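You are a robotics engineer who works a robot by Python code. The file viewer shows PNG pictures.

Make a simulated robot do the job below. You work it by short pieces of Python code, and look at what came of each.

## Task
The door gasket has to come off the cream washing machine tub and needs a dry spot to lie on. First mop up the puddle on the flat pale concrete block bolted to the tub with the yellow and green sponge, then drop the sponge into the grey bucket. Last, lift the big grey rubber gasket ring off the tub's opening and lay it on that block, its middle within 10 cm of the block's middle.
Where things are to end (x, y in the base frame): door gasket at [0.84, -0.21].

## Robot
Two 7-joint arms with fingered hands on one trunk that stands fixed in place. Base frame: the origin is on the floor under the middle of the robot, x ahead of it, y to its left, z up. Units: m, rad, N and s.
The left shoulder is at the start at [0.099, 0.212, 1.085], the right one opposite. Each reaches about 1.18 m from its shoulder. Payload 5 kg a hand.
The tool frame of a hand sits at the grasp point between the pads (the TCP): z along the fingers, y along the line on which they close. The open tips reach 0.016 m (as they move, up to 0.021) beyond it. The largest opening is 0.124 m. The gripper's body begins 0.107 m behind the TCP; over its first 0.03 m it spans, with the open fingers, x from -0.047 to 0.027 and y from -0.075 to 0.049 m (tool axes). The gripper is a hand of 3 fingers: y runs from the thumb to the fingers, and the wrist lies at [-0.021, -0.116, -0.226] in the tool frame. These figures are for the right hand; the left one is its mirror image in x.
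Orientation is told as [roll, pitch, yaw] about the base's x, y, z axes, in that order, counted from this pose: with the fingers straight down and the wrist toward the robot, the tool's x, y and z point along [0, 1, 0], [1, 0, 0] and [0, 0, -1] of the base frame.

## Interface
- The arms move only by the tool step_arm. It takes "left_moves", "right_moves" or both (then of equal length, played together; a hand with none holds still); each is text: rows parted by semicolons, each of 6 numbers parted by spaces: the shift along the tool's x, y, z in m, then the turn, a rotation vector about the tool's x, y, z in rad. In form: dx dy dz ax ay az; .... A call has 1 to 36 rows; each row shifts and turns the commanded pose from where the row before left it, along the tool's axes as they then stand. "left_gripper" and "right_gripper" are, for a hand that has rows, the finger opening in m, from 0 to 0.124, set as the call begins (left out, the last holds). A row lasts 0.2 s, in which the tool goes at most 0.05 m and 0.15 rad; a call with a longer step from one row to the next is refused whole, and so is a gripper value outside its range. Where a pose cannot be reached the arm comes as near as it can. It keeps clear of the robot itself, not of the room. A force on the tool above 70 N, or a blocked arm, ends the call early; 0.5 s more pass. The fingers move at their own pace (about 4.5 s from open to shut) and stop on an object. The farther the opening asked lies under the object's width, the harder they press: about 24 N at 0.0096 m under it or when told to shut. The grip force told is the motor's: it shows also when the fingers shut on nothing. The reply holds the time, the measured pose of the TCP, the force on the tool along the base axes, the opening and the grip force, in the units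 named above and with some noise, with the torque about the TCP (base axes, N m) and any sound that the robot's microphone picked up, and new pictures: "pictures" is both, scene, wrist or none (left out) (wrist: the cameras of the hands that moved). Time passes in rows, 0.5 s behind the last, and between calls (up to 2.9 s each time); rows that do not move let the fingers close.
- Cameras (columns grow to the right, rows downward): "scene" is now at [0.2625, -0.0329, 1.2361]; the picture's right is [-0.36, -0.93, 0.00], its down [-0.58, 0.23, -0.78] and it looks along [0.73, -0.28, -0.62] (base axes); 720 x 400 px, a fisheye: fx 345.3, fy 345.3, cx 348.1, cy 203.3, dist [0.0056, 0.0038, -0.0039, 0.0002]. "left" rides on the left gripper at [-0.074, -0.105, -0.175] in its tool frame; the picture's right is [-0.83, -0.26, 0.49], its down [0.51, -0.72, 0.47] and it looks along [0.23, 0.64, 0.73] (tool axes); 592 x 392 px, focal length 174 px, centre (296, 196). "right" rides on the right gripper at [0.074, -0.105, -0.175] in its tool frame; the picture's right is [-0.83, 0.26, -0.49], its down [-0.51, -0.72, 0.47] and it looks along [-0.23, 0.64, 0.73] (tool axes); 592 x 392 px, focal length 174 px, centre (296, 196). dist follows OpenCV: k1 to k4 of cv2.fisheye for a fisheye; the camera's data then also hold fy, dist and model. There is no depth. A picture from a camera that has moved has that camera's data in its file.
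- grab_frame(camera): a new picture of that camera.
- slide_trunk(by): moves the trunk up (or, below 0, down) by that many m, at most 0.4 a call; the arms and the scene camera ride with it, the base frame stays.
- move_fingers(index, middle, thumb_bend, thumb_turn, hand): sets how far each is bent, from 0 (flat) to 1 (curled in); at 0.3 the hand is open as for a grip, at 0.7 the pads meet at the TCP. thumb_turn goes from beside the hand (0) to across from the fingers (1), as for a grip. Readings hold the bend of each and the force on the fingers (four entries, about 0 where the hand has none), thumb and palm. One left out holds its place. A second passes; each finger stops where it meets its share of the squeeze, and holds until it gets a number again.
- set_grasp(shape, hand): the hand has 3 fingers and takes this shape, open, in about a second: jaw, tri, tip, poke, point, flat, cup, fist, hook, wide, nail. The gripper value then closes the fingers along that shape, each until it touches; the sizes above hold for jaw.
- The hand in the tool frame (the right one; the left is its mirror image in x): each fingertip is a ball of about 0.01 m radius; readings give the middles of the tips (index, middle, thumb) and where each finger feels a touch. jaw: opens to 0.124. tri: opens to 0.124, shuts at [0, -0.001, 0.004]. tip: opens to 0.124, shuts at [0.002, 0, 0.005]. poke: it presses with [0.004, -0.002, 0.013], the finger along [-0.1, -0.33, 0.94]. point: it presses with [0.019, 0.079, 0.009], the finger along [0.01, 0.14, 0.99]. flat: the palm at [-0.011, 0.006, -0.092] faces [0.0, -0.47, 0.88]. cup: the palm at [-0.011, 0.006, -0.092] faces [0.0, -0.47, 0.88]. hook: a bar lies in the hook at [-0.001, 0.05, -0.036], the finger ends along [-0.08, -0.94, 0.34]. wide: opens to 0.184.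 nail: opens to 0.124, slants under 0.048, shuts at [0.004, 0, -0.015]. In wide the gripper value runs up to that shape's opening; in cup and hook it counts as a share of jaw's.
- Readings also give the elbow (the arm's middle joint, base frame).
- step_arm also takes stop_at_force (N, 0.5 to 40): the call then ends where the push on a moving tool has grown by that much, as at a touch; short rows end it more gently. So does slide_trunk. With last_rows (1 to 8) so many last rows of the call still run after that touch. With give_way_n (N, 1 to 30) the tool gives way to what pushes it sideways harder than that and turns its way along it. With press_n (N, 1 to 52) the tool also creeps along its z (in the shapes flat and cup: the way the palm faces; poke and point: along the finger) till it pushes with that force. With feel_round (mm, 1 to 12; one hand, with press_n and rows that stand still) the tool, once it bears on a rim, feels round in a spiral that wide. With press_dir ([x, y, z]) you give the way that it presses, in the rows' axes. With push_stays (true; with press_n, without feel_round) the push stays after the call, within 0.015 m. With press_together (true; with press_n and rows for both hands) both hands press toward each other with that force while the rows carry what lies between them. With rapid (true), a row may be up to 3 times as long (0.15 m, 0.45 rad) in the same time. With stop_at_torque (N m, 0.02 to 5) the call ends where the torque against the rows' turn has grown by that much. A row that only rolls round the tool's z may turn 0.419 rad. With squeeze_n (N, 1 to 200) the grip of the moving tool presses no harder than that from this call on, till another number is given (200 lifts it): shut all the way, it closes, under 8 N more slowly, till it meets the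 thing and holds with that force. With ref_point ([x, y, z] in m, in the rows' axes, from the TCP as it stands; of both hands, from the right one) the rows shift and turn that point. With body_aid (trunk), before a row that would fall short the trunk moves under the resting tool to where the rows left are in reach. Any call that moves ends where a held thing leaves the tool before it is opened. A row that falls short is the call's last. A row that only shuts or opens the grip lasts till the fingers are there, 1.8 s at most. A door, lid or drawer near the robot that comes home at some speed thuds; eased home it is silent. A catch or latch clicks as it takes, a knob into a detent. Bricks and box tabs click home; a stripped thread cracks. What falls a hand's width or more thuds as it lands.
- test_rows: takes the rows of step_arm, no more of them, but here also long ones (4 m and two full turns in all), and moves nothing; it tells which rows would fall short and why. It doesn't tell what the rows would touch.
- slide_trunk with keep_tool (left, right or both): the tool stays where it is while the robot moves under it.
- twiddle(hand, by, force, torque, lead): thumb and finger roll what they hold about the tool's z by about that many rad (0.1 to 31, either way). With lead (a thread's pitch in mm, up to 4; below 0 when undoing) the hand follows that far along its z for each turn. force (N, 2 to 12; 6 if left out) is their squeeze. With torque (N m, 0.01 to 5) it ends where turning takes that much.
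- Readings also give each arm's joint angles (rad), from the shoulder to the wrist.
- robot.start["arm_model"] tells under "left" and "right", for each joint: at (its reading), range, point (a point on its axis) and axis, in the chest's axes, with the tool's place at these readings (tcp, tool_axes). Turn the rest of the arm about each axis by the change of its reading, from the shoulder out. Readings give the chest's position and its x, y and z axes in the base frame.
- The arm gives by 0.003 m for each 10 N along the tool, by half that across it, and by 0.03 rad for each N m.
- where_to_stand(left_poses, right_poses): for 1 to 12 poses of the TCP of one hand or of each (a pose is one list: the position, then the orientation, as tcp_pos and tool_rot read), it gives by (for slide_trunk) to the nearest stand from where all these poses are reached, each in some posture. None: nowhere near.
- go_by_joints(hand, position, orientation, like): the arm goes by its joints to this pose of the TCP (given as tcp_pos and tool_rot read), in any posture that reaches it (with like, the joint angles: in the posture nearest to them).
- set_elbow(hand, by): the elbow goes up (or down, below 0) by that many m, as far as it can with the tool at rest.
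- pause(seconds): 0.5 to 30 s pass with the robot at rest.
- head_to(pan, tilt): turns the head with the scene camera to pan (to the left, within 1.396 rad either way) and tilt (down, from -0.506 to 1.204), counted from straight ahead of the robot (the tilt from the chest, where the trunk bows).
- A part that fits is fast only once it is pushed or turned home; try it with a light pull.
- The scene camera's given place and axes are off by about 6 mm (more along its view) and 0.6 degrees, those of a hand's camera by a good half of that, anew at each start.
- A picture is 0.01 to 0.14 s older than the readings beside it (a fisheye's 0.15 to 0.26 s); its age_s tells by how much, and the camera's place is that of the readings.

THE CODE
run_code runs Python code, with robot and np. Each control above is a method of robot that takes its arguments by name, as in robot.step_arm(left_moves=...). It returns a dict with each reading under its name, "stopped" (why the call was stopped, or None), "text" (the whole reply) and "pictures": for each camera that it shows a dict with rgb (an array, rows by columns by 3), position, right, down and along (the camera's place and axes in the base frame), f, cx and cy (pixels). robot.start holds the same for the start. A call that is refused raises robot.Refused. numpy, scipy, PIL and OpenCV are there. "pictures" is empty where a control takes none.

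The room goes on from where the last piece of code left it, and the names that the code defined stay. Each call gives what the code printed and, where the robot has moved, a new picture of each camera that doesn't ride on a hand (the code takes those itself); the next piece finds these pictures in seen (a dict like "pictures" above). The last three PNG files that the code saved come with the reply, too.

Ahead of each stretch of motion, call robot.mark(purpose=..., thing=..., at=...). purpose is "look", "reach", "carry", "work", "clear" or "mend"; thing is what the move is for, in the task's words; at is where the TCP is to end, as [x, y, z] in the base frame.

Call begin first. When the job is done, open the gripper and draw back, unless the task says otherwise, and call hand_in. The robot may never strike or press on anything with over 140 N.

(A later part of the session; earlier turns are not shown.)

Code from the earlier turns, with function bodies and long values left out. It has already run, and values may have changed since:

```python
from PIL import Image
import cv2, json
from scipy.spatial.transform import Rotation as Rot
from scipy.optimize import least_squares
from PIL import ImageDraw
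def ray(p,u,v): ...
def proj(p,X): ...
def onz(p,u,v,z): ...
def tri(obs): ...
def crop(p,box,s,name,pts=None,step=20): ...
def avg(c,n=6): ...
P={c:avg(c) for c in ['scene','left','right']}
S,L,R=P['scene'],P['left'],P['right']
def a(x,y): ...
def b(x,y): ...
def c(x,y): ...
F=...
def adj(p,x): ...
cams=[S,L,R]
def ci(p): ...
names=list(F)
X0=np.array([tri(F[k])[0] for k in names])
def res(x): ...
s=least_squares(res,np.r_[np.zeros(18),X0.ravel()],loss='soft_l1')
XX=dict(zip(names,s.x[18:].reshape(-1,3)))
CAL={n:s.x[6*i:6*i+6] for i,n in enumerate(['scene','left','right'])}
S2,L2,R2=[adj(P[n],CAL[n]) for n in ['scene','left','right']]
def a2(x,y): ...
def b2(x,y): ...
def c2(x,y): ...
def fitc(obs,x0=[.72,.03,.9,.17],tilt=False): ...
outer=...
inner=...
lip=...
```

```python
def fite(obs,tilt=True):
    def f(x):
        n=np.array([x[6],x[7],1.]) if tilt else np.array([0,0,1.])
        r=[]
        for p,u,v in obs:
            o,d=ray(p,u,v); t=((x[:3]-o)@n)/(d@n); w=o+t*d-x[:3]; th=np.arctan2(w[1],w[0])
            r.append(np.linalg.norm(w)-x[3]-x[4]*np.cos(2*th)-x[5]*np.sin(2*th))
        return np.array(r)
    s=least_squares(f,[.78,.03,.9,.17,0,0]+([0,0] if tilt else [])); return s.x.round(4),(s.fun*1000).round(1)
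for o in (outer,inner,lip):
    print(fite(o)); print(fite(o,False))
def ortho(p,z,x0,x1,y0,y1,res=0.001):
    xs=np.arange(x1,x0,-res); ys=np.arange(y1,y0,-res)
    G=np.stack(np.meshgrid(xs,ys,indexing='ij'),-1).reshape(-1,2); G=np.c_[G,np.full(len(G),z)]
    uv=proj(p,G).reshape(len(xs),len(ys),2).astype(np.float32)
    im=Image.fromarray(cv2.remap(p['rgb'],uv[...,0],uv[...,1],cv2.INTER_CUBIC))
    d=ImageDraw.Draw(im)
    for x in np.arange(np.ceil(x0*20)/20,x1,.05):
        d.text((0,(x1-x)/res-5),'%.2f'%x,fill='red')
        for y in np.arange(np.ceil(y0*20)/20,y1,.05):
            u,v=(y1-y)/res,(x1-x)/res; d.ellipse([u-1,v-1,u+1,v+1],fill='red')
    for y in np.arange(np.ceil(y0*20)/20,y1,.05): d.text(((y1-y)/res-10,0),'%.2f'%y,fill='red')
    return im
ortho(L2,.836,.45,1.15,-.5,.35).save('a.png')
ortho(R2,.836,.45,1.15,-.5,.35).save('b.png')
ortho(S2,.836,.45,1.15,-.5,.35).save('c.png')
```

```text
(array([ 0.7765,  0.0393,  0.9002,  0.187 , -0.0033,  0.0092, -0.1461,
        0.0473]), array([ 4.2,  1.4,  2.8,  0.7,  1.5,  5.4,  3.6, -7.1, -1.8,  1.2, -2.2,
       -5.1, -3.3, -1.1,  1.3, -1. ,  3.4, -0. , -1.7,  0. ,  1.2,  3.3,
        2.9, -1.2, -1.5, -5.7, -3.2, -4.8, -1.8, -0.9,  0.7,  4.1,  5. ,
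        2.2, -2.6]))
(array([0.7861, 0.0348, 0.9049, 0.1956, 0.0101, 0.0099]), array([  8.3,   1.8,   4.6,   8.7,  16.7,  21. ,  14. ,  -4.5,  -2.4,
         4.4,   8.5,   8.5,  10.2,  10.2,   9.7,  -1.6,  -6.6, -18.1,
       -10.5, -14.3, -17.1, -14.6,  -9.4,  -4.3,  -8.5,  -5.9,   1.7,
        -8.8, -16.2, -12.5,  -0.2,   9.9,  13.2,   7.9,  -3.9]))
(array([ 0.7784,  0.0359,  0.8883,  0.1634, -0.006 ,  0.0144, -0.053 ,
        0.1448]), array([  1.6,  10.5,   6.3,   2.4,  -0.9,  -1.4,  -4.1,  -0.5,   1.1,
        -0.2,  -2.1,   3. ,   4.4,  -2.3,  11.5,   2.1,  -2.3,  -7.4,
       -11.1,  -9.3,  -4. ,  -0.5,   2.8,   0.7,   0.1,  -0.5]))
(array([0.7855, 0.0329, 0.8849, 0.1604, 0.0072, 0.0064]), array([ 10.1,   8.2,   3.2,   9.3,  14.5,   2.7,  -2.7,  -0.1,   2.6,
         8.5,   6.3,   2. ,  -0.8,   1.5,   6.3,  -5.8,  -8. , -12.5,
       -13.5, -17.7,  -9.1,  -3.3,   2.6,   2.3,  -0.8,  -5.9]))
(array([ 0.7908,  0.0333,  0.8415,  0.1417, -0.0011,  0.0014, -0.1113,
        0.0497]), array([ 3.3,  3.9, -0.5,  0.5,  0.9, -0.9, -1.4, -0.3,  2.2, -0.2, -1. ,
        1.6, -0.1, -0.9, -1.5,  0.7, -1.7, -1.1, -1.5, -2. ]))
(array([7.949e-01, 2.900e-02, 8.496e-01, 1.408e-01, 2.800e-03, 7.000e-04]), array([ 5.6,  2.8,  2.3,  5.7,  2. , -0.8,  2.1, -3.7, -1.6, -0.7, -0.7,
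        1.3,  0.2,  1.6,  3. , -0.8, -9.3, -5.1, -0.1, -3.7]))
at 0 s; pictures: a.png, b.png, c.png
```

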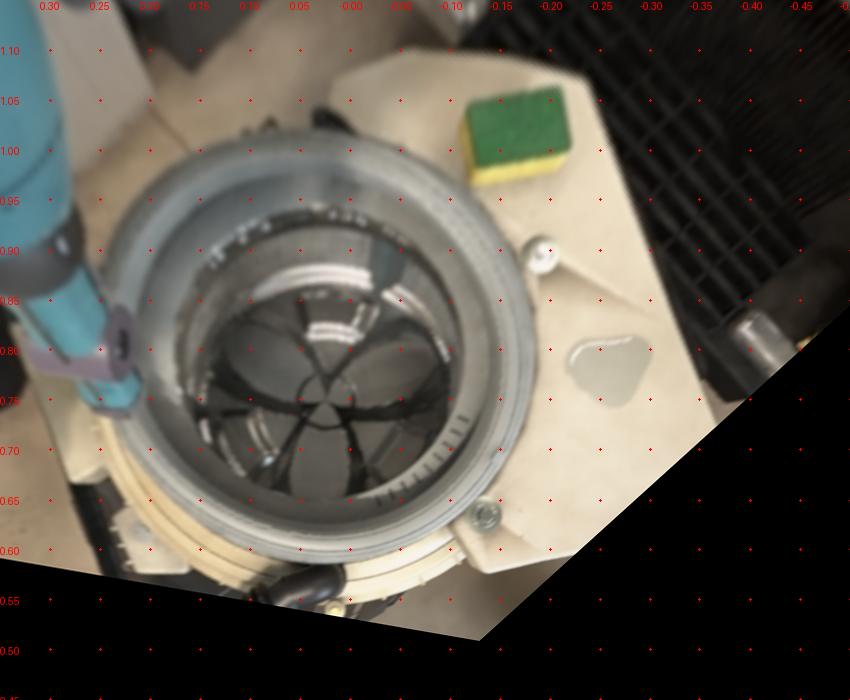

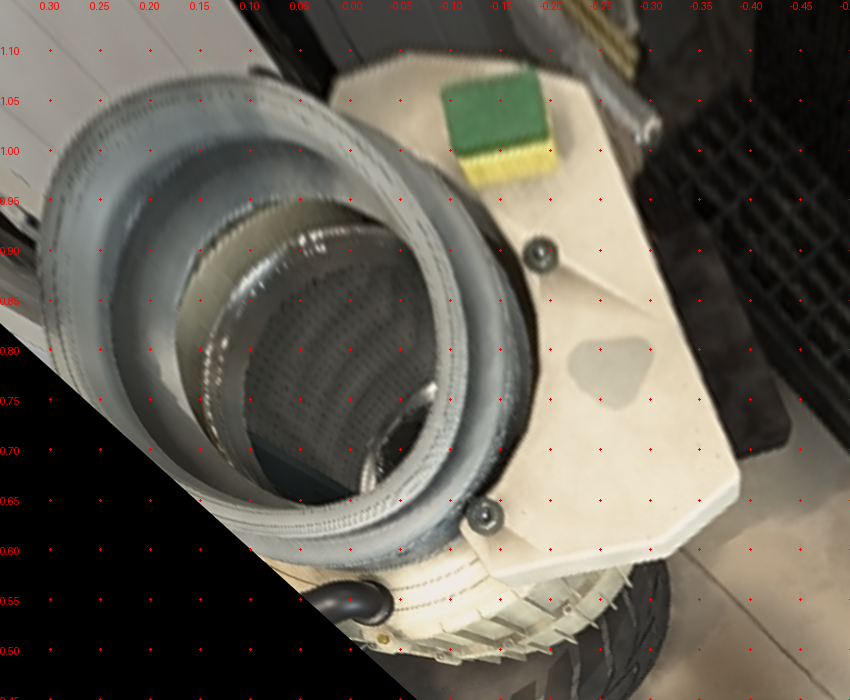

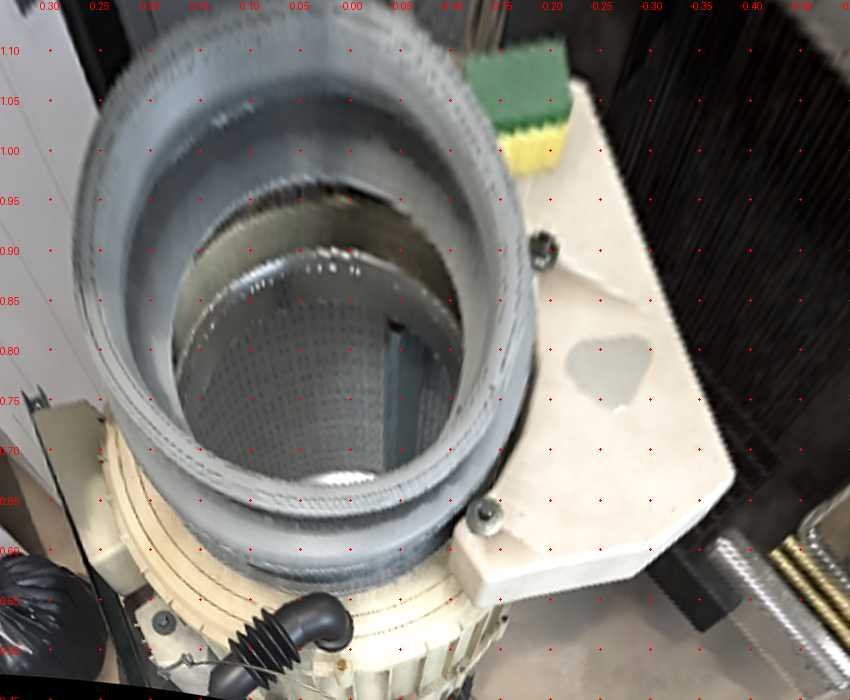

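```python
robot.mark(purpose="look",thing="grey bucket",at=list(robot.start['right_tcp_pos']))
r=robot.head_to(pan=-0.55,tilt=0.9)
print(r['text'])
S3raw=avg('scene'); S3=adj(S3raw,CAL['scene'])
crop(S3,(0,0,720,400),2,'a.png',step=40)
crop(R2,(130,310,270,392),7,'b.png')
```

```text
t: 1.1
left_tcp_pos: [0.7666, 0.0901, 1.1732]
left_tool_rot: [0.0, 0.0, -0.001]
left_ft_force: [-0.5, -0.1, 0.6]
left_moment: [0.01, 0.02, 0.0]
left_width: 0.1236
left_finger_force: 0.1
left_shape: jaw
left_bend: [0.3, 0.3, 0.3, 0.97]
left_finger forces: [0.0, 0.1, 0.0, 0.1, 0.0, 0.0]
left_fingertips: [[-0.0095, 0.0714, 0.0036], [0.0155, 0.0709, 0.0052], [0.0001, -0.0716, 0.0021]]
left_joint angles: [2.173, 0.49, -0.806, 1.761, 1.011, -2.011, 0.909]
left_elbow: [0.5344, 0.4132, 1.096]
right_tcp_pos: [0.5381, -0.4476, 1.1347]
right_tool_rot: [0.0, -0.001, 0.0]
right_ft_force: [-0.3, -0.1, -0.6]
right_moment: [-0.03, 0.02, 0.0]
right_width: 0.1235
right_finger_force: 0.1
right_shape: jaw
right_bend: [0.3, 0.3, 0.3, 0.97]
right_finger forces: [0.0, 0.1, 0.1, 0.1, 0.0, 0.1]
right_fingertips: [[0.0096, 0.0715, 0.0052], [-0.0163, 0.0716, 0.005], [0.0005, -0.0718, 0.0013]]
right_joint angles: [1.152, 2.1, -0.15, 2.162, 1.892, -1.061, 0.501]
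right_elbow: [0.0118, -0.6328, 1.3055]
trunk travel left (down, up): [-0.274, 0.289]
chest position: [0.0833, 0.0008, 1.0966]
chest axes: [[0.8069, 0.0, -0.5907], [0.0, 1.0, 0.0], [0.5907, 0.0, 0.8069]]
head pan, tilt: [-0.55, 0.901]
at 1 s; pictures: scene, a.png, b.png
```

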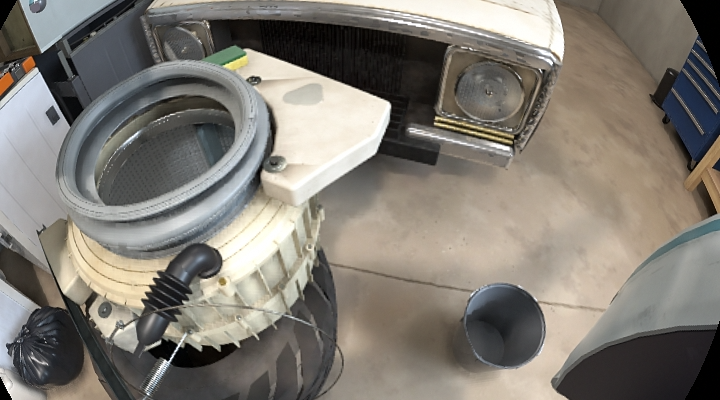

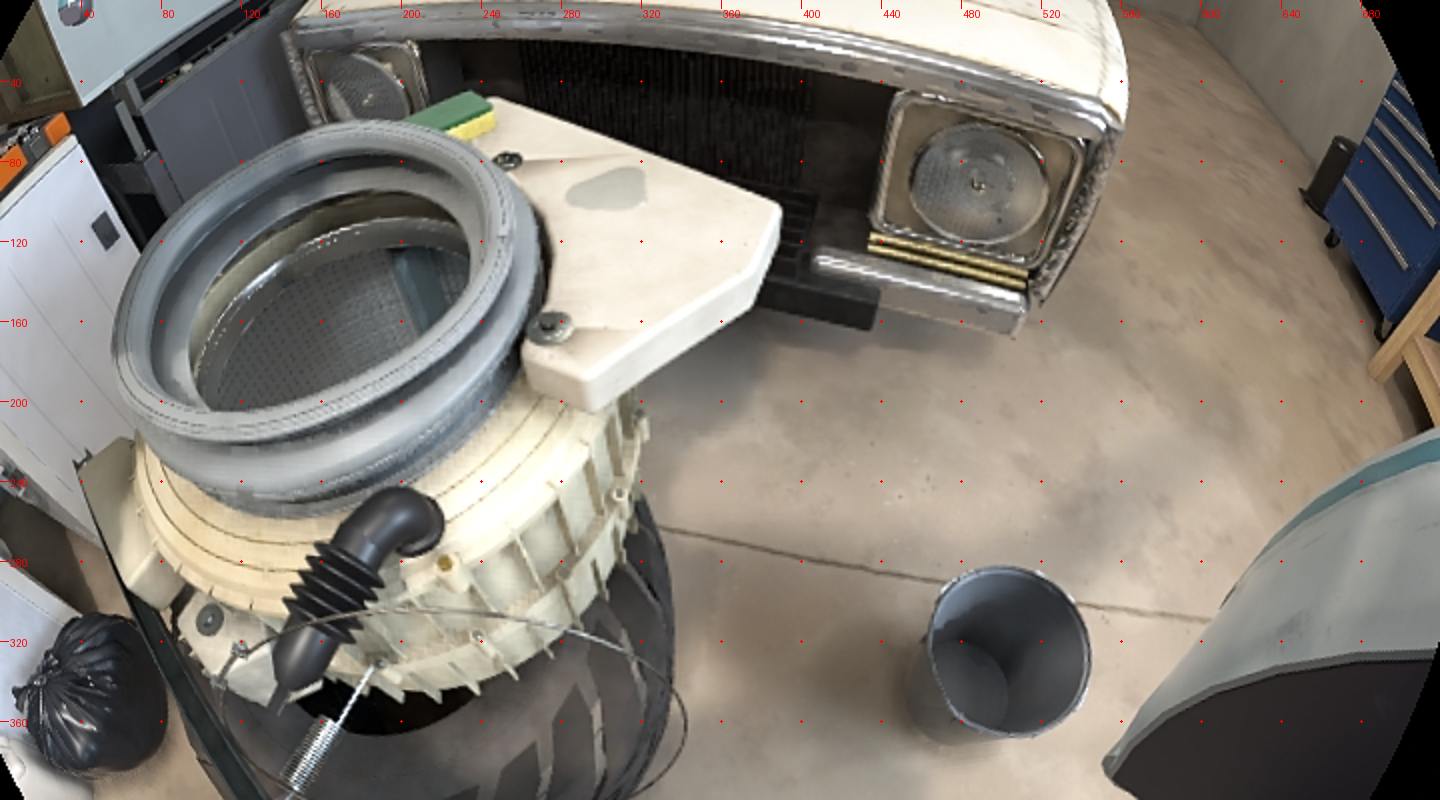

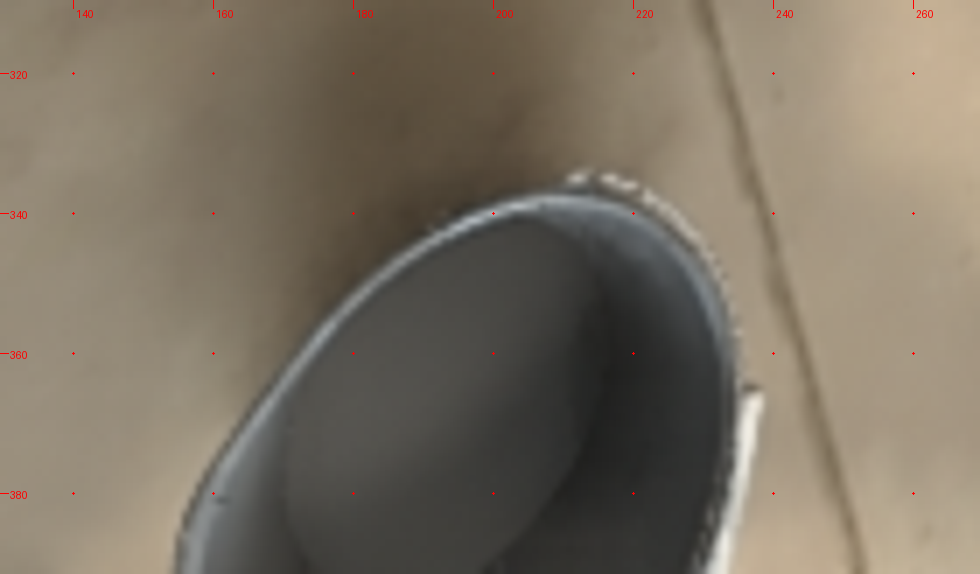

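```python
ob=[(S3,x/2-.5,y/2-.5) for x,y in [(929,640),(945,592),(1000,568),(1060,594),(1088,655),(1070,715),(1015,736),(955,708)]]+[(R2,130+x/7-.5,310+y/7-.5) for x,y in [(190,540),(270,405),(380,280),(540,200),(660,230),(728,340),(722,480)]]
print(fitc(ob,[.3,-.55,.28,.13]))
print([onz(S3,x/2,y/2,0.005).round(3) for x,y in [(965,642),(1007,690),(990,732)]])
# sponge top
for p in (L2,R2):
    im=p['rgb'].astype(int); m=((im[...,1]-im[...,0]>18)&(im[...,1]-im[...,2]>12)).astype(np.uint8)
    uv=proj(p,[1.0,-.157,.868]); 
    n,lab=cv2.connectedComponents(m); mm=lab==lab[int(uv[1]),int(uv[0])]
    pts=np.array([onz(p,u,v,.866)[:2] for v,u in zip(*np.nonzero(mm))])
    print(cv2.minAreaRect((pts*1000).astype(np.float32)))
R0=np.array([[0,1,0],[1,0,0],[0,0,-1.]]).T
def RM(rpy): return Rot.from_euler('xyz',rpy).as_matrix()@R0
def RPY(M): return Rot.from_matrix(M@R0.T).as_euler('xyz')
for pose in [[1.0,-.157,.855,0,0,.17],[.78,-.26,.855,0,0,.17],[.3,-.55,.45,0,0,-.8],[.3,-.55,.55,0,0,-.8],[.3,-.55,.35,0,0,-.8]]:
    print(pose,robot.where_to_stand(right_poses=[pose])['text'])
```

```text
(array([ 0.2498, -0.5893,  0.2645,  0.1349]), array([ 1.4,  5.7,  2.9, -1.6, -3.5,  2.4,  0.1, -0. ,  5.3, -3.7, -5.3,
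       -3.3, -1.9,  1.9, -0.5]))
[array([ 0.319, -0.669,  0.005]), array([ 0.194, -0.674,  0.005]), array([ 0.154, -0.594,  0.005])]
((1001.412353515625, -157.46083068847656), (58.847171783447266, 88.2196273803711), 10.743966102600098)
((999.2754516601562, -159.3756866455078), (62.660797119140625, 89.0656509399414), 12.41499137878418)
[1.0, -0.157, 0.855, 0, 0, 0.17] by: -0.2
[0.78, -0.26, 0.855, 0, 0, 0.17] by: 0.0
[0.3, -0.55, 0.45, 0, 0, -0.8] by: 0.0
[0.3, -0.55, 0.55, 0, 0, -0.8] by: 0.0
[0.3, -0.55, 0.35, 0, 0, -0.8] by: 0.0
at 1 s; pictures: scene
```

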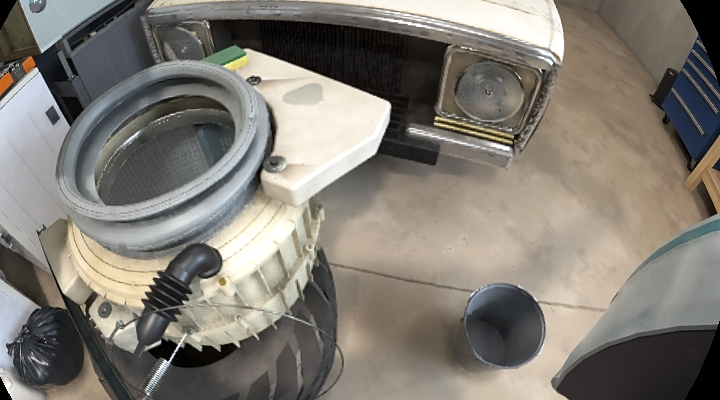

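```python
ST=r
def cur(h,st=None):
    st=st or ST
    return np.array(st[h+'_tcp_pos'],float),RM(st[h+'_tool_rot'])
def rows_from(p0,M0,poses):
    out=[]
    for p,M in poses:
        d=M0.T@(np.array(p)-p0); w=Rot.from_matrix(M0.T@M).as_rotvec()
        out.append(np.r_[d,w]); p0=np.array(p);M0=M
    return out
def txt(rows): return '; '.join(' '.join('%.5f'%v for v in r) for r in rows)
p0,M0=cur('right')
for rpy in ([0,0,.19],[0,-.1,.19],[0,-.2,.19],[0,0,.19+np.pi/2],[0,0,.19-np.pi/2]):
    t=robot.test_rows(right_moves=txt(rows_from(p0,M0,[([.9,-.2,1.0],RM(rpy)),([1.0,-.158,.92],RM(rpy)),([1.0,-.158,.857],RM(rpy))])))
    print(rpy,t['text'])
AM=robot.start['arm_model']
def fk(h,q,st=None,chest=None):
    m=AM[h]; st=st or ST
    cp,cA=(np.array(st['chest position']),np.array(st['chest axes']).T) if chest is None else chest
    T=np.eye(3); t=np.zeros(3); pts=[]
    for i in range(7):
        pt=np.array(m['point'][i]); ax=np.array(m['axis'][i]); ax=ax/np.linalg.norm(ax)
        pts.append(cp+cA@(T@pt+t))
        Ri=Rot.from_rotvec(ax*(q[i]-m['at'][i])).as_matrix()
        t=T@(pt-Ri@pt)+t; T=T@Ri
    return cp+cA@(T@np.array(m['tcp'])+t), cA@T@np.array(m['tool_axes']).T, np.array(pts)
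print(fk('right',ST['right_joint angles']))
def ik(h,p,M,q0,chest=None):
    lo,hi=np.array(AM[h]['range']).T; q0=np.clip(q0,lo+1e-3,hi-1e-3)
    def f(q):
        a,B,_=fk(h,q,chest=chest); return np.r_[a-p,.3*Rot.from_matrix(B@M.T).as_rotvec(),.002*(q-q0)]
    s=least_squares(f,q0,bounds=(lo,hi)); return s.x,np.linalg.norm(s.fun[:6])
print(ik('right',np.array([1.0,-.158,.857]),RM([0,0,.19]),ST['right_joint angles']))
h=np.pi/2
for lp,rp in [([[.78,.205,.89,0,0,-h]],[[.78,-.135,.89,0,0,h]]),([[.78,.205,1.0,0,0,-h]],[[.78,-.135,1.0,0,0,h]]),([[.83,-.035,1.0,0,0,-h]],[[.83,-.375,1.0,0,0,h]])]:
    print(robot.where_to_stand(left_poses=lp)['text'],robot.where_to_stand(right_poses=rp)['text'])
```

```text
[0, 0, 0.19] right hand would fall short: row 2, 3 (row 2: joint 2 at its end (1 is at the shoulder); short by 0.004 m and 0.0 rad; another posture of the arm reaches the last pose; with body_aid the robot looks for a place from which the rows are in reach)
right fingertips at the last pose, as now bent (base frame): [[1.069, -0.137, 0.852], [1.074, -0.161, 0.851], [0.93, -0.173, 0.855]]
[0, -0.1, 0.19] every row is in reach
right fingertips at the last pose, as now bent (base frame): [[1.069, -0.137, 0.859], [1.074, -0.161, 0.859], [0.93, -0.172, 0.847]]
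[0, -0.2, 0.19] every row is in reach
right fingertips at the last pose, as now bent (base frame): [[1.068, -0.137, 0.867], [1.074, -0.161, 0.866], [0.932, -0.172, 0.84]]
[0, 0, 1.7607963267948965] right hand would fall short: row 1, 2, 3 (row 1: joint 2 at its end (1 is at the shoulder); short by 0.011 m and 0.035 rad; the last pose is in reach with the trunk moved by -0.15 m; with body_aid the robot looks for a place from which the rows are in reach)
right fingertips at the last pose, as now bent (base frame): [[0.978, -0.091, 0.852], [1.003, -0.085, 0.851], [1.014, -0.23, 0.854]]
[0, 0, -1.3807963267948966] right hand would fall short: row 1, 2, 3 (row 1: joint 2, 6 at its end (1 is at the shoulder); short by 0.046 m and 0.14 rad; another posture of the arm reaches the last pose; with body_aid the robot looks for a place from which the rows are in reach)
right fingertips at the last pose, as now bent (base frame): [[1.023, -0.227, 0.852], [0.998, -0.233, 0.851], [0.987, -0.088, 0.854]]
(array([ 0.53903965, -0.44768653,  1.13434962]), array([[ 7.91863762e-04,  1.00001372e+00, -3.81198794e-04],
       [ 9.99999614e-01, -7.94004961e-04,  3.43976229e-04],
       [ 4.42504299e-04, -3.81481815e-04, -1.00001397e+00]]), array([[ 0.099438  , -0.1272    ,  1.084786  ],
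       [ 0.099438  , -0.2109    ,  1.084786  ],
       [ 0.06340823, -0.33482252,  1.14767247],
       [ 0.0125252 , -0.62653866,  1.30804551],
       [ 0.1514595 , -0.59472391,  1.3386861 ],
       [ 0.42328586, -0.46903802,  1.35996409],
       [ 0.4564006 , -0.4690569 ,  1.31599186]]))
(array([-0.85679379,  2.56563   ,  1.41840675,  1.24130444,  1.32603465,
       -0.92752929,  0.59428043]), np.float64(0.0004929449451059004))
by: 0.0 by: 0.0
by: 0.0 by: 0.0
by: 0.0 by: 0.0
at 1 s; pictures: scene
```

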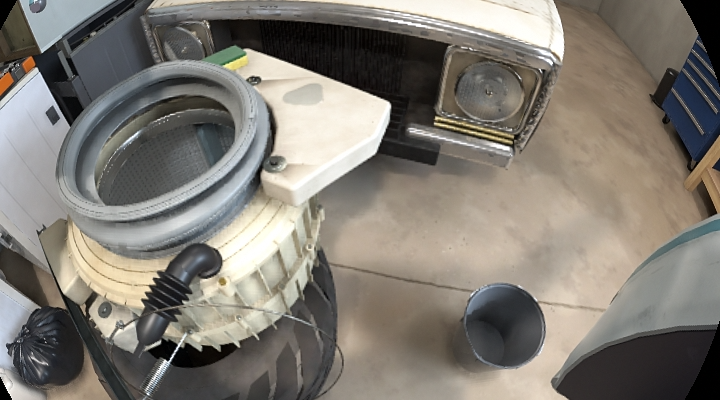

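```python
rng=np.random.default_rng(0)
def sols(h,p,M,n=60):
    lo,hi=np.array(AM[h]['range']).T; out=[]
    for i in range(n):
        q,e=ik(h,np.array(p),M,rng.uniform(lo,hi))
        if e<.002:
            out.append((min((q-lo).min(),(hi-q).min()),q,fk(h,q)[2][3]))
    out.sort(key=lambda o:-o[0]); return out
for p,rpy in [([1.0,-.158,.857],[0,0,.19]),([1.0,-.158,.96],[0,0,.19]),([.78,-.26,.857],[0,0,.19]),([.25,-.59,.42],[0,0,-.8]),([.78,-.135,.89],[0,0,h])]:
    print(p,rpy)
    for m,q,e in sols('right',p,RM(rpy),40)[:10]: print('  ',round(m,2),q.round(2),e.round(2))
```

```text
[1.0, -0.158, 0.857] [0, 0, 0.19]
   0.88 [ 2.05  0.56 -1.3   1.24  1.09 -1.13  0.5 ] [ 0.52 -0.44  1.03]
   0.77 [ 1.92  0.52 -1.05  1.24  0.94 -1.24  0.43] [ 0.52 -0.42  0.98]
   0.69 [ 1.83  0.46 -0.87  1.24  0.83 -1.32  0.36] [ 0.52 -0.4   0.95]
   0.61 [ 1.75  0.38 -0.67  1.24  0.68 -1.4   0.27] [ 0.52 -0.37  0.91]
   0.54 [ 2.43  0.54 -1.98  1.24  1.49 -0.8   0.62] [ 0.52 -0.43  1.17]
   0.46 [ 2.32  0.57 -1.78  1.24 -1.78  0.9  -2.54] [ 0.52 -0.44  1.13]
   0.45 [ 2.27  0.58 -1.7   1.24 -1.83  0.94 -2.55] [ 0.52 -0.44  1.11]
   0.44 [ 1.61  0.06 -0.11  1.24  0.21 -1.56 -0.07] [ 0.52 -0.24  0.85]
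   0.42 [ 1.61  0.02 -0.05  1.24  0.14 -1.57 -0.11] [ 0.52 -0.22  0.85]
   0.29 [ 1.92  0.52 -1.05  1.24 -2.2   1.24 -2.71] [ 0.52 -0.42  0.98]
[1.0, -0.158, 0.96] [0, 0, 0.19]
   0.6 [ 2.37  0.57 -1.64  1.21  1.39 -1.06  0.53] [ 0.52 -0.44  1.15]
   0.55 [ 1.94  0.42 -0.79  1.21  0.83 -1.46  0.32] [ 0.54 -0.38  0.99]
   0.52 [ 1.91  0.39 -0.72  1.21  0.78 -1.49  0.29] [ 0.54 -0.37  0.98]
   0.4 [ 2.52  0.54 -1.93  1.21 -1.56  0.92 -2.6 ] [ 0.51 -0.43  1.21]
   0.4 [ 2.47  0.55 -1.83  1.21 -1.63  0.97 -2.6 ] [ 0.51 -0.43  1.19]
   0.4 [ 1.8   0.24 -0.41  1.21  0.51 -1.61  0.13] [ 0.54 -0.31  0.93]
   0.39 [ 2.57  0.52 -2.03  1.21  1.65 -0.87  0.54] [ 0.51 -0.42  1.23]
   0.39 [ 1.79  0.22 -0.37  1.21  0.48 -1.62  0.11] [ 0.54 -0.3   0.93]
   0.38 [ 1.79  0.2  -0.33  1.21  0.44 -1.63  0.09] [ 0.54 -0.29  0.92]
   0.37 [ 1.78  0.17 -0.29  1.21  0.4  -1.64  0.07] [ 0.54 -0.28  0.92]
[0.78, -0.26, 0.857] [0, 0, 0.19]
   0.57 [ 1.89  1.05 -1.19  1.95  1.06 -1.22  0.71] [ 0.36 -0.61  1.02]
   0.57 [ 2.29  1.08 -1.68  1.95 -2.    1.04 -2.33] [ 0.36 -0.62  1.1 ]
   0.57 [ 2.21  1.08 -1.59  1.95 -2.01  1.07 -2.35] [ 0.36 -0.62  1.09]
   0.54 [ 1.52  0.89 -0.67  1.95  0.92 -1.46  0.55] [ 0.36 -0.57  0.9 ]
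   0.52 [ 2.45  1.06 -1.88  1.95  1.17 -0.96  0.85] [ 0.36 -0.61  1.14]
   0.46 [ 1.43  0.8  -0.53  1.95  0.86 -1.55  0.48] [ 0.37 -0.54  0.87]
   0.41 [ 1.39  0.75 -0.45  1.95  0.82 -1.6   0.43] [ 0.37 -0.53  0.84]
   0.37 [-0.34  2.2   0.78  1.95  1.25 -0.73  0.96] [ 0.36 -0.58  1.24]
   0.27 [ 1.31  0.58 -0.26  1.95  0.69 -1.73  0.29] [ 0.38 -0.46  0.79]
   0.27 [ 1.37  0.72 -0.42  1.95 -2.34  1.62 -2.73] [ 0.37 -0.52  0.83]
[0.25, -0.59, 0.42] [0, 0, -0.8]
   0.47 [-0.35  0.42  0.48  2.05  0.14 -0.75  0.9 ] [-0.24 -0.42  0.82]
   0.45 [-0.7   1.2   0.15  2.05 -0.31 -0.84  2.17] [-0.06 -0.66  1.01]
   0.45 [-0.7   1.2   0.15  2.05 -0.31 -0.84  2.17] [-0.06 -0.66  1.01]
   0.36 [ 0.91  1.58 -1.72  2.05 -0.39 -0.98  2.64] [ 0.1  -0.69  1.05]
   0.35 [ 0.54  1.58 -1.35  2.05 -0.39 -0.98  2.65] [ 0.1  -0.69  1.05]
   0.35 [ 0.03  1.58 -0.85  2.05 -0.39 -0.98  2.65] [ 0.11 -0.69  1.05]
   0.22 [ 0.18 -0.19  1.    2.05  0.4  -1.01 -0.19] [-0.09 -0.15  0.65]
   0.14 [ 1.2  -0.26  2.01  2.05  0.21 -1.37 -1.3 ] [ 0.34 -0.12  0.68]
   0.14 [ 1.62  1.58 -2.43  2.05 -0.39 -0.98  2.64] [ 0.1  -0.69  1.05]
   0.11 [ 1.1   1.58 -1.92  2.05  2.75  0.98 -0.5 ] [ 0.1  -0.69  1.05]
[0.78, -0.135, 0.89] [0, 0, 1.5707963267948966]
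   0.78 [ 2.17  0.8  -1.45  1.56  2.03 -1.22 -0.87] [ 0.46 -0.53  1.08]
   0.73 [ 2.23  0.8  -1.55  1.56 -1.06  1.18  2.24] [ 0.46 -0.53  1.1 ]
   0.71 [ 2.1   0.79 -1.36  1.56 -1.17  1.27  2.29] [ 0.46 -0.53  1.06]
   0.64 [ 1.97  0.76 -1.16  1.56  1.86 -1.37 -0.81] [ 0.46 -0.52  1.01]
   0.62 [ 1.95  0.75 -1.13  1.56  1.85 -1.39 -0.81] [ 0.46 -0.51  1.01]
   0.38 [ 1.71  0.62 -0.73  1.56 -1.53  1.63  2.37] [ 0.47 -0.47  0.92]
   0.35 [ 1.69  0.59 -0.68  1.56 -1.56  1.66  2.37] [ 0.47 -0.46  0.91]
   0.22 [-0.76  2.35  1.38  1.56 -0.93  1.09  2.18] [ 0.46 -0.53  1.14]
   0.22 [-0.75  2.35  1.36  1.56 -0.92  1.08  2.17] [ 0.46 -0.53  1.14]
   0.18 [-0.61  2.38  1.14  1.56  2.38 -0.99 -1.06] [ 0.45 -0.52  1.19]
at 1 s; pictures: none, as the robot has not moved
```

```python
print('hood mark',tri([(S2,735/2,146/2),(L2,845/2,101/2),(R2,651/2,254/2)]))
print('hood corner',tri([(S2,425/2,152/2),(L2,577/2,205/2),(R2,538/2,106/2)]))
print('right corner',tri([(S2,1225/2,325/2),(R2,788/2,605/2)]))
q0=np.array(ST['right_joint angles'])
for tgt in ([.995,-.16,.98],):
  for like in ([2.05,.55,-1.2,1.2,1.1,-1.2,.5],[2.37,.57,-1.64,1.21,1.39,-1.06,.53]):
    q1,e=ik('right',np.array(tgt),RM([0,0,.19]),like); print(q1.round(2),e)
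    for s in np.linspace(0,1,11):
        p,M,pts=fk('right',q0+(q1-q0)*s); print(p.round(3),RPY(M).round(2),pts[3].round(2))
```

```text
hood mark (array([ 1.4067, -0.5461,  0.8517]), [[0.5, 0.0], [-0.3, 0.1], [-0.1, -0.1]])
hood corner (array([1.9253, 0.0161, 0.7872]), [[0.9, -0.7], [-0.5, 0.7], [0.0, 0.2]])
right corner (array([ 0.6811, -1.0922,  0.7853]), [[-0.2, -0.1], [0.1, 0.2]])
[ 2.15  0.54 -1.19  1.22  1.12 -1.3   0.45] 2.1504299518887016e-06
[ 0.539 -0.448  1.134] [ 0.  0. -0.] [ 0.01 -0.63  1.31]
[ 0.573 -0.492  1.122] [ 0.1  -0.05 -0.05] [ 0.03 -0.66  1.24]
[ 0.613 -0.522  1.096] [ 0.2  -0.08 -0.09] [ 0.06 -0.68  1.18]
[ 0.66  -0.534  1.062] [ 0.27 -0.08 -0.1 ] [ 0.11 -0.69  1.12]
[ 0.713 -0.525  1.026] [ 0.32 -0.07 -0.1 ] [ 0.17 -0.69  1.07]
[ 0.77  -0.496  0.994] [ 0.35 -0.05 -0.07] [ 0.23 -0.67  1.04]
[ 0.828 -0.448  0.969] [ 0.34 -0.03 -0.03] [ 0.3  -0.64  1.02]
[ 0.881 -0.385  0.954] [ 0.3  -0.01  0.02] [ 0.37 -0.6   1.01]
[ 0.928 -0.313  0.951] [0.23 0.   0.08] [ 0.43 -0.55  1.02]
[ 0.966 -0.237  0.959] [0.13 0.01 0.14] [ 0.48 -0.49  1.04]
[ 0.995 -0.16   0.98 ] [ 0.   -0.    0.19] [ 0.53 -0.43  1.08]
[ 2.39  0.57 -1.64  1.22  1.4  -1.09  0.52] 4.667393634164138e-07
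[ 0.539 -0.448  1.134] [ 0.  0. -0.] [ 0.01 -0.63  1.31]
[ 0.571 -0.491  1.115] [ 0.15 -0.04 -0.06] [ 0.03 -0.66  1.24]
[ 0.611 -0.516  1.081] [ 0.28 -0.05 -0.1 ] [ 0.06 -0.68  1.17]
[ 0.66  -0.518  1.042] [ 0.38 -0.04 -0.11] [ 0.11 -0.69  1.12]
[ 0.715 -0.498  1.003] [ 0.45 -0.02 -0.09] [ 0.17 -0.69  1.07]
[ 0.773 -0.457  0.97 ] [ 0.47  0.01 -0.05] [ 0.23 -0.67  1.05]
[ 0.828 -0.401  0.947] [ 0.46  0.03 -0.  ] [ 0.3  -0.64  1.04]
[ 0.879 -0.337  0.935] [0.41 0.04 0.06] [ 0.37 -0.6   1.05]
[ 0.923 -0.271  0.936] [0.31 0.04 0.11] [ 0.43 -0.56  1.07]
[ 0.961 -0.211  0.95 ] [0.17 0.03 0.16] [ 0.48 -0.5   1.11]
[ 0.995 -0.16   0.98 ] [ 0.   -0.    0.19] [ 0.51 -0.44  1.16]
at 1 s; pictures: none, as the robot has not moved
```

```python
def show(r,hs=('right',)):
    global ST
    ST=r
    print('t',r['t'],'stopped:',r['stopped'])
    for hh in hs:
        print(hh,{k[len(hh)+1:]:(np.round(v,4).tolist() if not isinstance(v,(str,dict)) else v) for k,v in r.items() if k.startswith(hh+'_')})
    for l in r['text'].split('\n'):
        if not l.startswith(('left_','right_','t:','chest axes','head')): print(l)
robot.mark(purpose="reach",thing="yellow and green sponge",at=[1.0,-.158,.857])
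r=robot.go_by_joints(hand='right',position=[1.0,-.158,.97],orientation=[0,0,.195],like=[2.12,.54,-1.15,1.22,1.08,-1.3,.45])
show(r)
Ra=adj(avg('right'),CAL['right']); Sa=adj(avg('scene'),CAL['scene']); La=adj(avg('left'),CAL['left'])
crop(Ra,(0,0,592,392),2,'a.png',step=40,pts=[proj(Ra,XX[k]) for k in names])
ortho(Ra,.866,.85,1.15,-.3,0,res=.0004).save('b.png')
ortho(Ra,.837,.7,1.15,-.4,0,res=.0005).save('c.png')
```

```text
t 7.1 stopped: None
right {'tcp_pos': [0.999, -0.1589, 0.9695], 'tool_rot': [0.0, -0.001, 0.192], 'ft_force': [0.1, -0.2, 0.1], 'moment': [-0.01, 0.01, 0.0], 'width': 0.1235, 'finger_force': 0.1, 'shape': 'jaw', 'bend': [0.3, 0.3, 0.3, 0.97], 'finger forces': [0.1, 0.0, 0.0, 0.0, 0.0, 0.0], 'fingertips': [[0.0096, 0.0715, 0.0052], [-0.0163, 0.0716, 0.005], [0.0005, -0.0718, 0.0013]], 'joint angles': [2.084, 0.508, -1.086, 1.206, 1.044, -1.335, 0.417], 'elbow': [0.5336, -0.4175, 1.0512]}
trunk travel left (down, up): [-0.274, 0.289]
chest position: [0.0834, 0.0007, 1.0963]
at 7 s; pictures: scene, a.png, b.png, c.png
```

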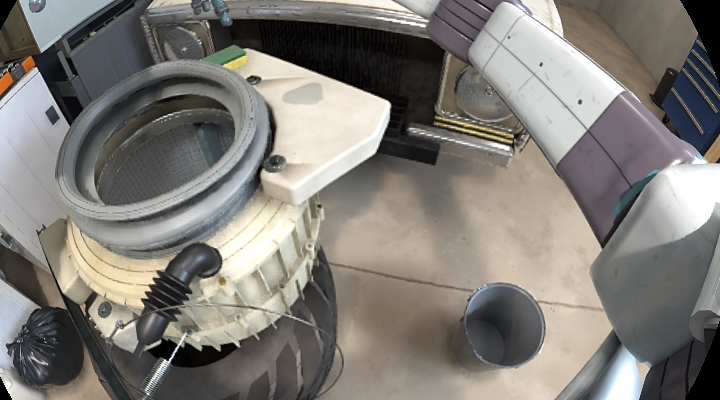

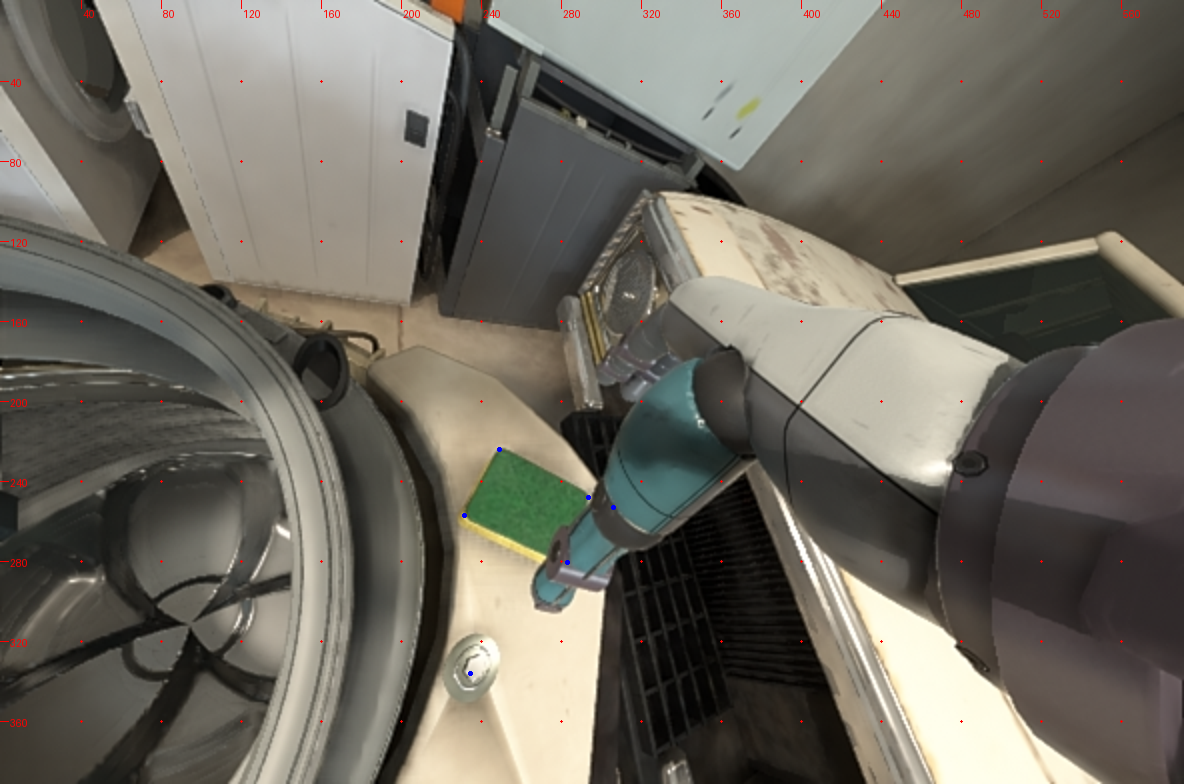

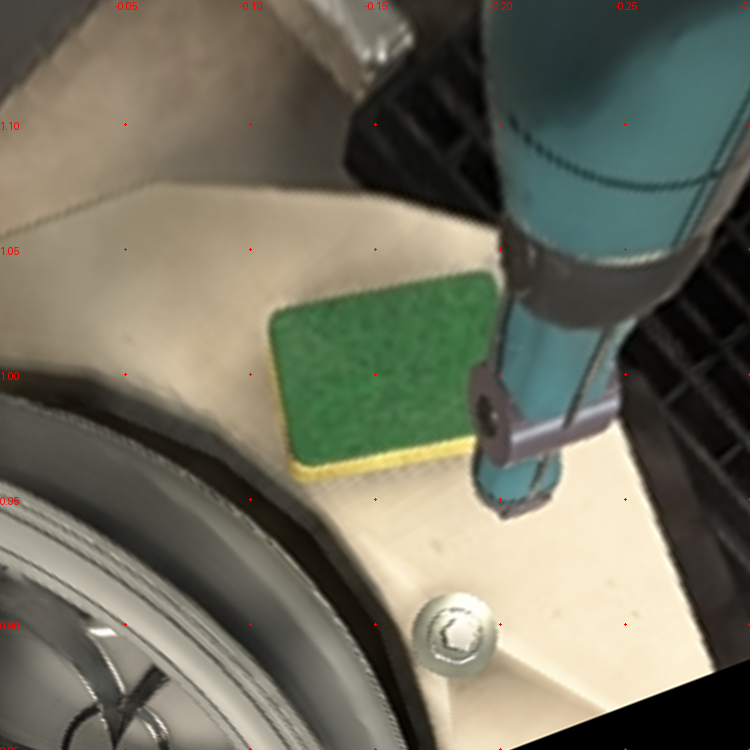

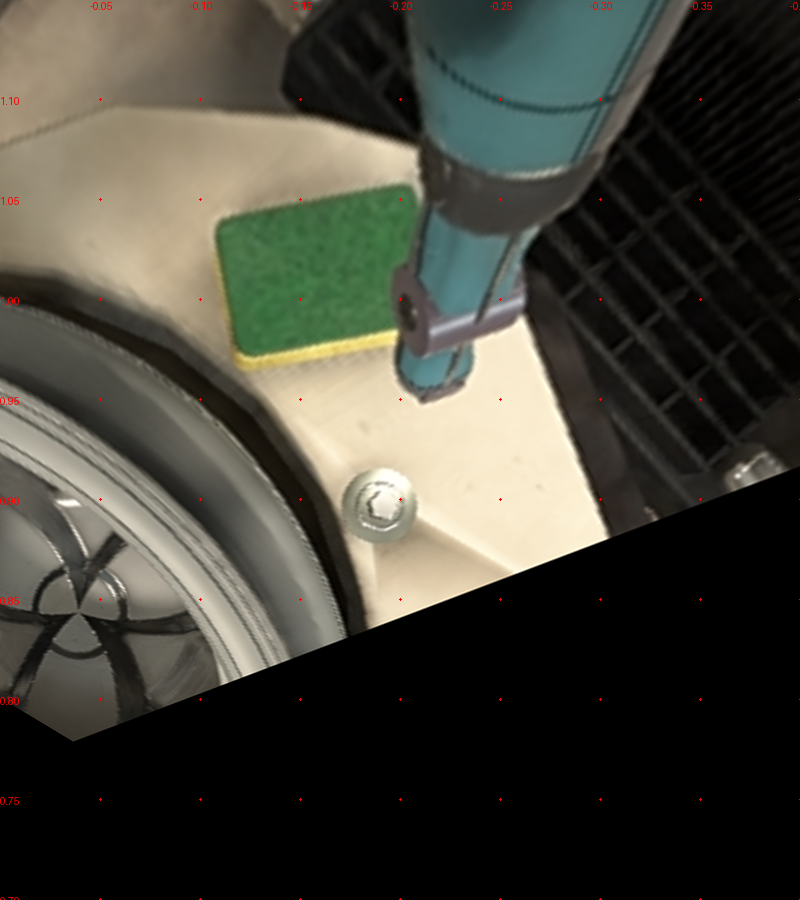

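```python
from scipy.spatial.transform import Slerp
from scipy.interpolate import PchipInterpolator
CMD={'right':(np.array([1.0,-.158,.97]),RM([0,0,.195])),'left':cur('left')}
def path(p0,M0,wps,v=.035,w=.11,n=None,ease=True):
    ps=np.array([p0]+[np.array(q[0],float) for q in wps]); Ms=[M0]+[RM(q[1]) if np.ndim(q[1])==1 else q[1] for q in wps]
    d=[max(np.linalg.norm(ps[i+1]-ps[i])/v,Rot.from_matrix(Ms[i].T@Ms[i+1]).magnitude()/w,1e-3) for i in range(len(wps))]
    s=np.r_[0,np.cumsum(d)]; n=n or max(1,int(np.ceil(s[-1]))+(2 if ease else 0))
    wt=np.ones(n)
    if ease and n>=4: wt[0]=wt[-1]=.4; wt[1]=wt[-2]=.8
    ss=np.clip(np.cumsum(wt)/wt.sum()*s[-1],0,s[-1])
    f=PchipInterpolator(s,ps); sl=Slerp(s,Rot.from_matrix(Ms))
    return [(f(t),sl(t).as_matrix()) for t in ss]
def move(hh,wps,v=.035,w=.11,n=None,test=False,hold=0,start=None,**kw):
    p0,M0=start or cur(hh)
    rows=rows_from(p0,M0,path(p0,M0,wps,v,w,n))+[np.zeros(6)]*hold
    if test: print(len(rows),robot.test_rows(**{hh+'_moves':txt(rows)})['text']); return
    r=robot.step_arm(**{hh+'_moves':txt(rows)},**kw); show(r,(hh,)); return r
robot.mark(purpose="reach",thing="yellow and green sponge",at=[1.002,-.156,.866])
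r=move('right',[([1.002,-.156,.866],[0,0,.195])],v=.02,right_gripper=.085)
Rb=adj(avg('right',3),CAL['right']); Lb=adj(avg('left',3),CAL['left'])
crop(Rb,(180,130,400,330),4,'a.png'); crop(Lb,(330,110,470,220),6,'b.png')
```

```text
t 9.1 stopped: None
right {'tcp_pos': [1.0027, -0.1546, 0.8658], 'tool_rot': [0.002, 0.001, 0.201], 'ft_force': [0.7, -0.7, -0.2], 'moment': [-0.01, -0.02, -0.01], 'width': 0.087, 'finger_force': 0.1, 'shape': 'jaw', 'bend': [0.43, 0.42, 0.42, 0.99], 'finger forces': [0.1, 0.1, 0.0, 0.1, 0.1, 0.0], 'fingertips': [[0.0086, 0.0522, 0.0053], [-0.0145, 0.0533, 0.0047], [0.0002, -0.0528, 0.0048]], 'joint angles': [1.97, 0.524, -1.127, 1.223, 0.998, -1.21, 0.438], 'elbow': [0.5217, -0.4204, 1.0034]}
right joints allow a turn about the tool's z of: [1.92, -1.222]
trunk travel left (down, up): [-0.274, 0.289]
chest position: [0.0835, 0.0007, 1.097]
at 9 s; pictures: scene, a.png, b.png
```

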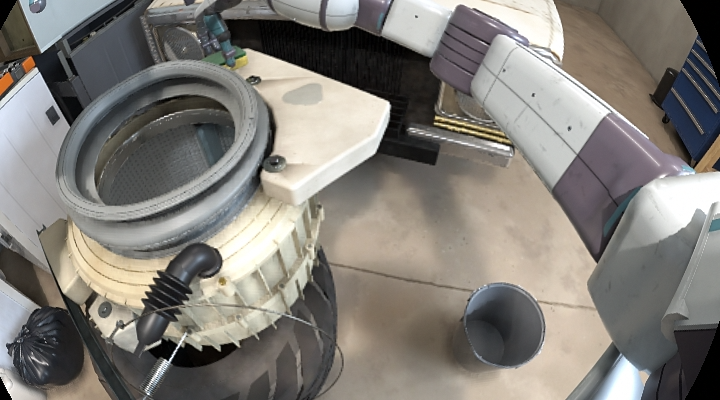

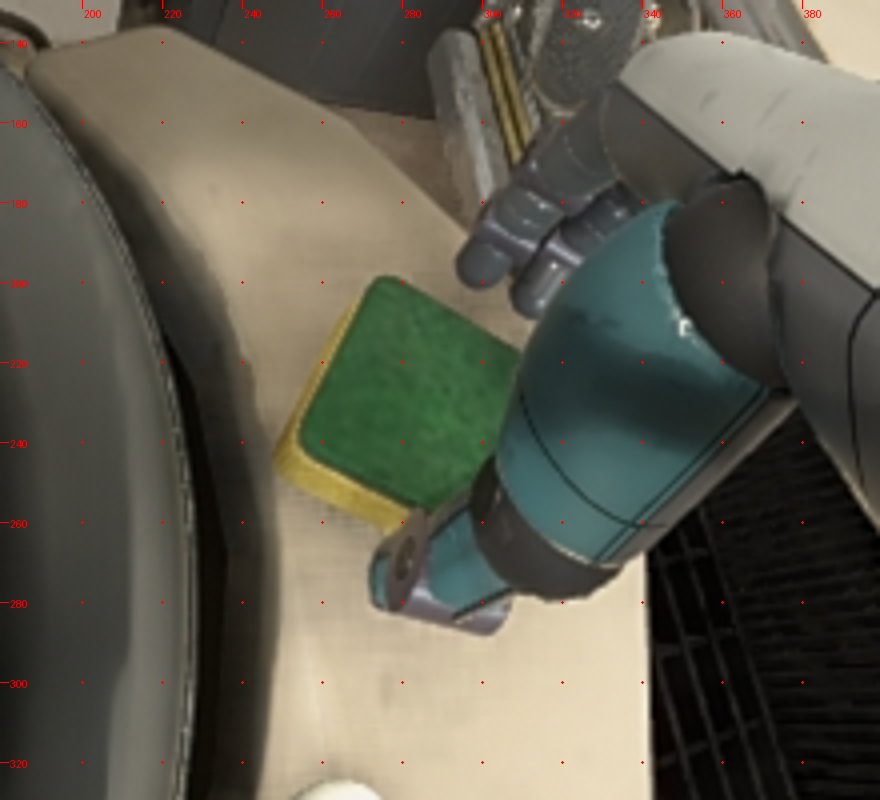

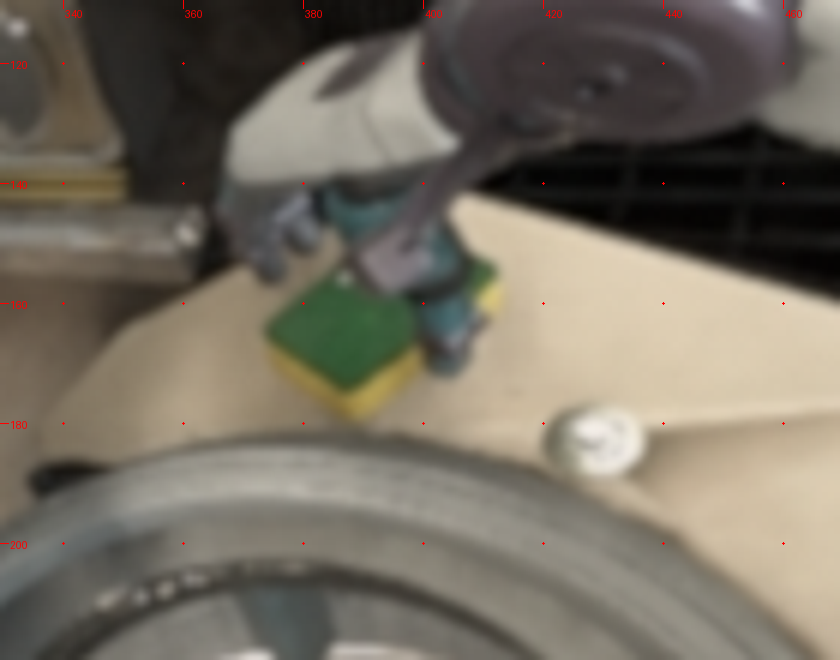

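```python
print(tri([(Rb,180+378/4-.5,130+268/4-.5),(Ra,499/2-.5,447/2-.5),(R2,)+c(712,187)[1:],(L2,)+b(219,177)[1:]]))
print(tri([(Rb,180+295/4-.5,130+445/4-.5),(Ra,462/2-.5,514/2-.5),(R2,)+c(671,240)[1:],(L2,)+b(290,226)[1:]]))
robot.mark(purpose="reach",thing="yellow and green sponge",at=[1.002,-.155,.860])
r=robot.step_arm(right_moves="0 0 0.0055 0 0 0;"+";".join(["0 0 0 0 0 0"]*7),right_gripper=0.045,squeeze_n=15)
show(r)
Rc=adj(avg('right',3),CAL['right']); Sc=adj(avg('scene',3),CAL['scene'])
crop(Rc,(180,130,400,330),4,'a.png'); crop(Sc,(180,10,300,100),8,'b.png')
```

```text
(array([ 1.0232, -0.1071,  0.8657]), [[1.5, -0.4], [0.1, 0.8], [-0.5, 0.1], [-0.4, 0.0]])
(array([ 0.9628, -0.1185,  0.8653]), [[1.5, -2.6], [0.3, 1.3], [-0.2, -0.1], [0.2, 0.6]])
t 11.2 stopped: None
right {'tcp_pos': [1.0021, -0.1551, 0.8613], 'tool_rot': [0.002, 0.001, 0.201], 'ft_force': [0.7, 0.7, 2.2], 'mean force': [0.13, 0.03, 0.81], 'moment': [0.0, -0.02, -0.02], 'width': 0.0377, 'finger_force': 1.8, 'shape': 'jaw', 'bend': [0.59, 0.58, 0.57, 1.0], 'finger forces': [0.1, 0.1, 0.0, 0.0, 0.0, 0.0], 'fingertips': [[0.0092, 0.0268, 0.0046], [-0.0149, 0.0279, 0.0053], [0.0003, -0.0332, 0.0048]], 'joint angles': [1.963, 0.524, -1.127, 1.225, 0.995, -1.204, 0.44], 'elbow': [0.5225, -0.4251, 0.9986]}
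right joints allow a turn about the tool's z of: [1.92, -1.222]
trunk travel left (down, up): [-0.274, 0.289]
chest position: [0.0831, 0.0009, 1.097]
at 11 s; pictures: scene, a.png, b.png
```

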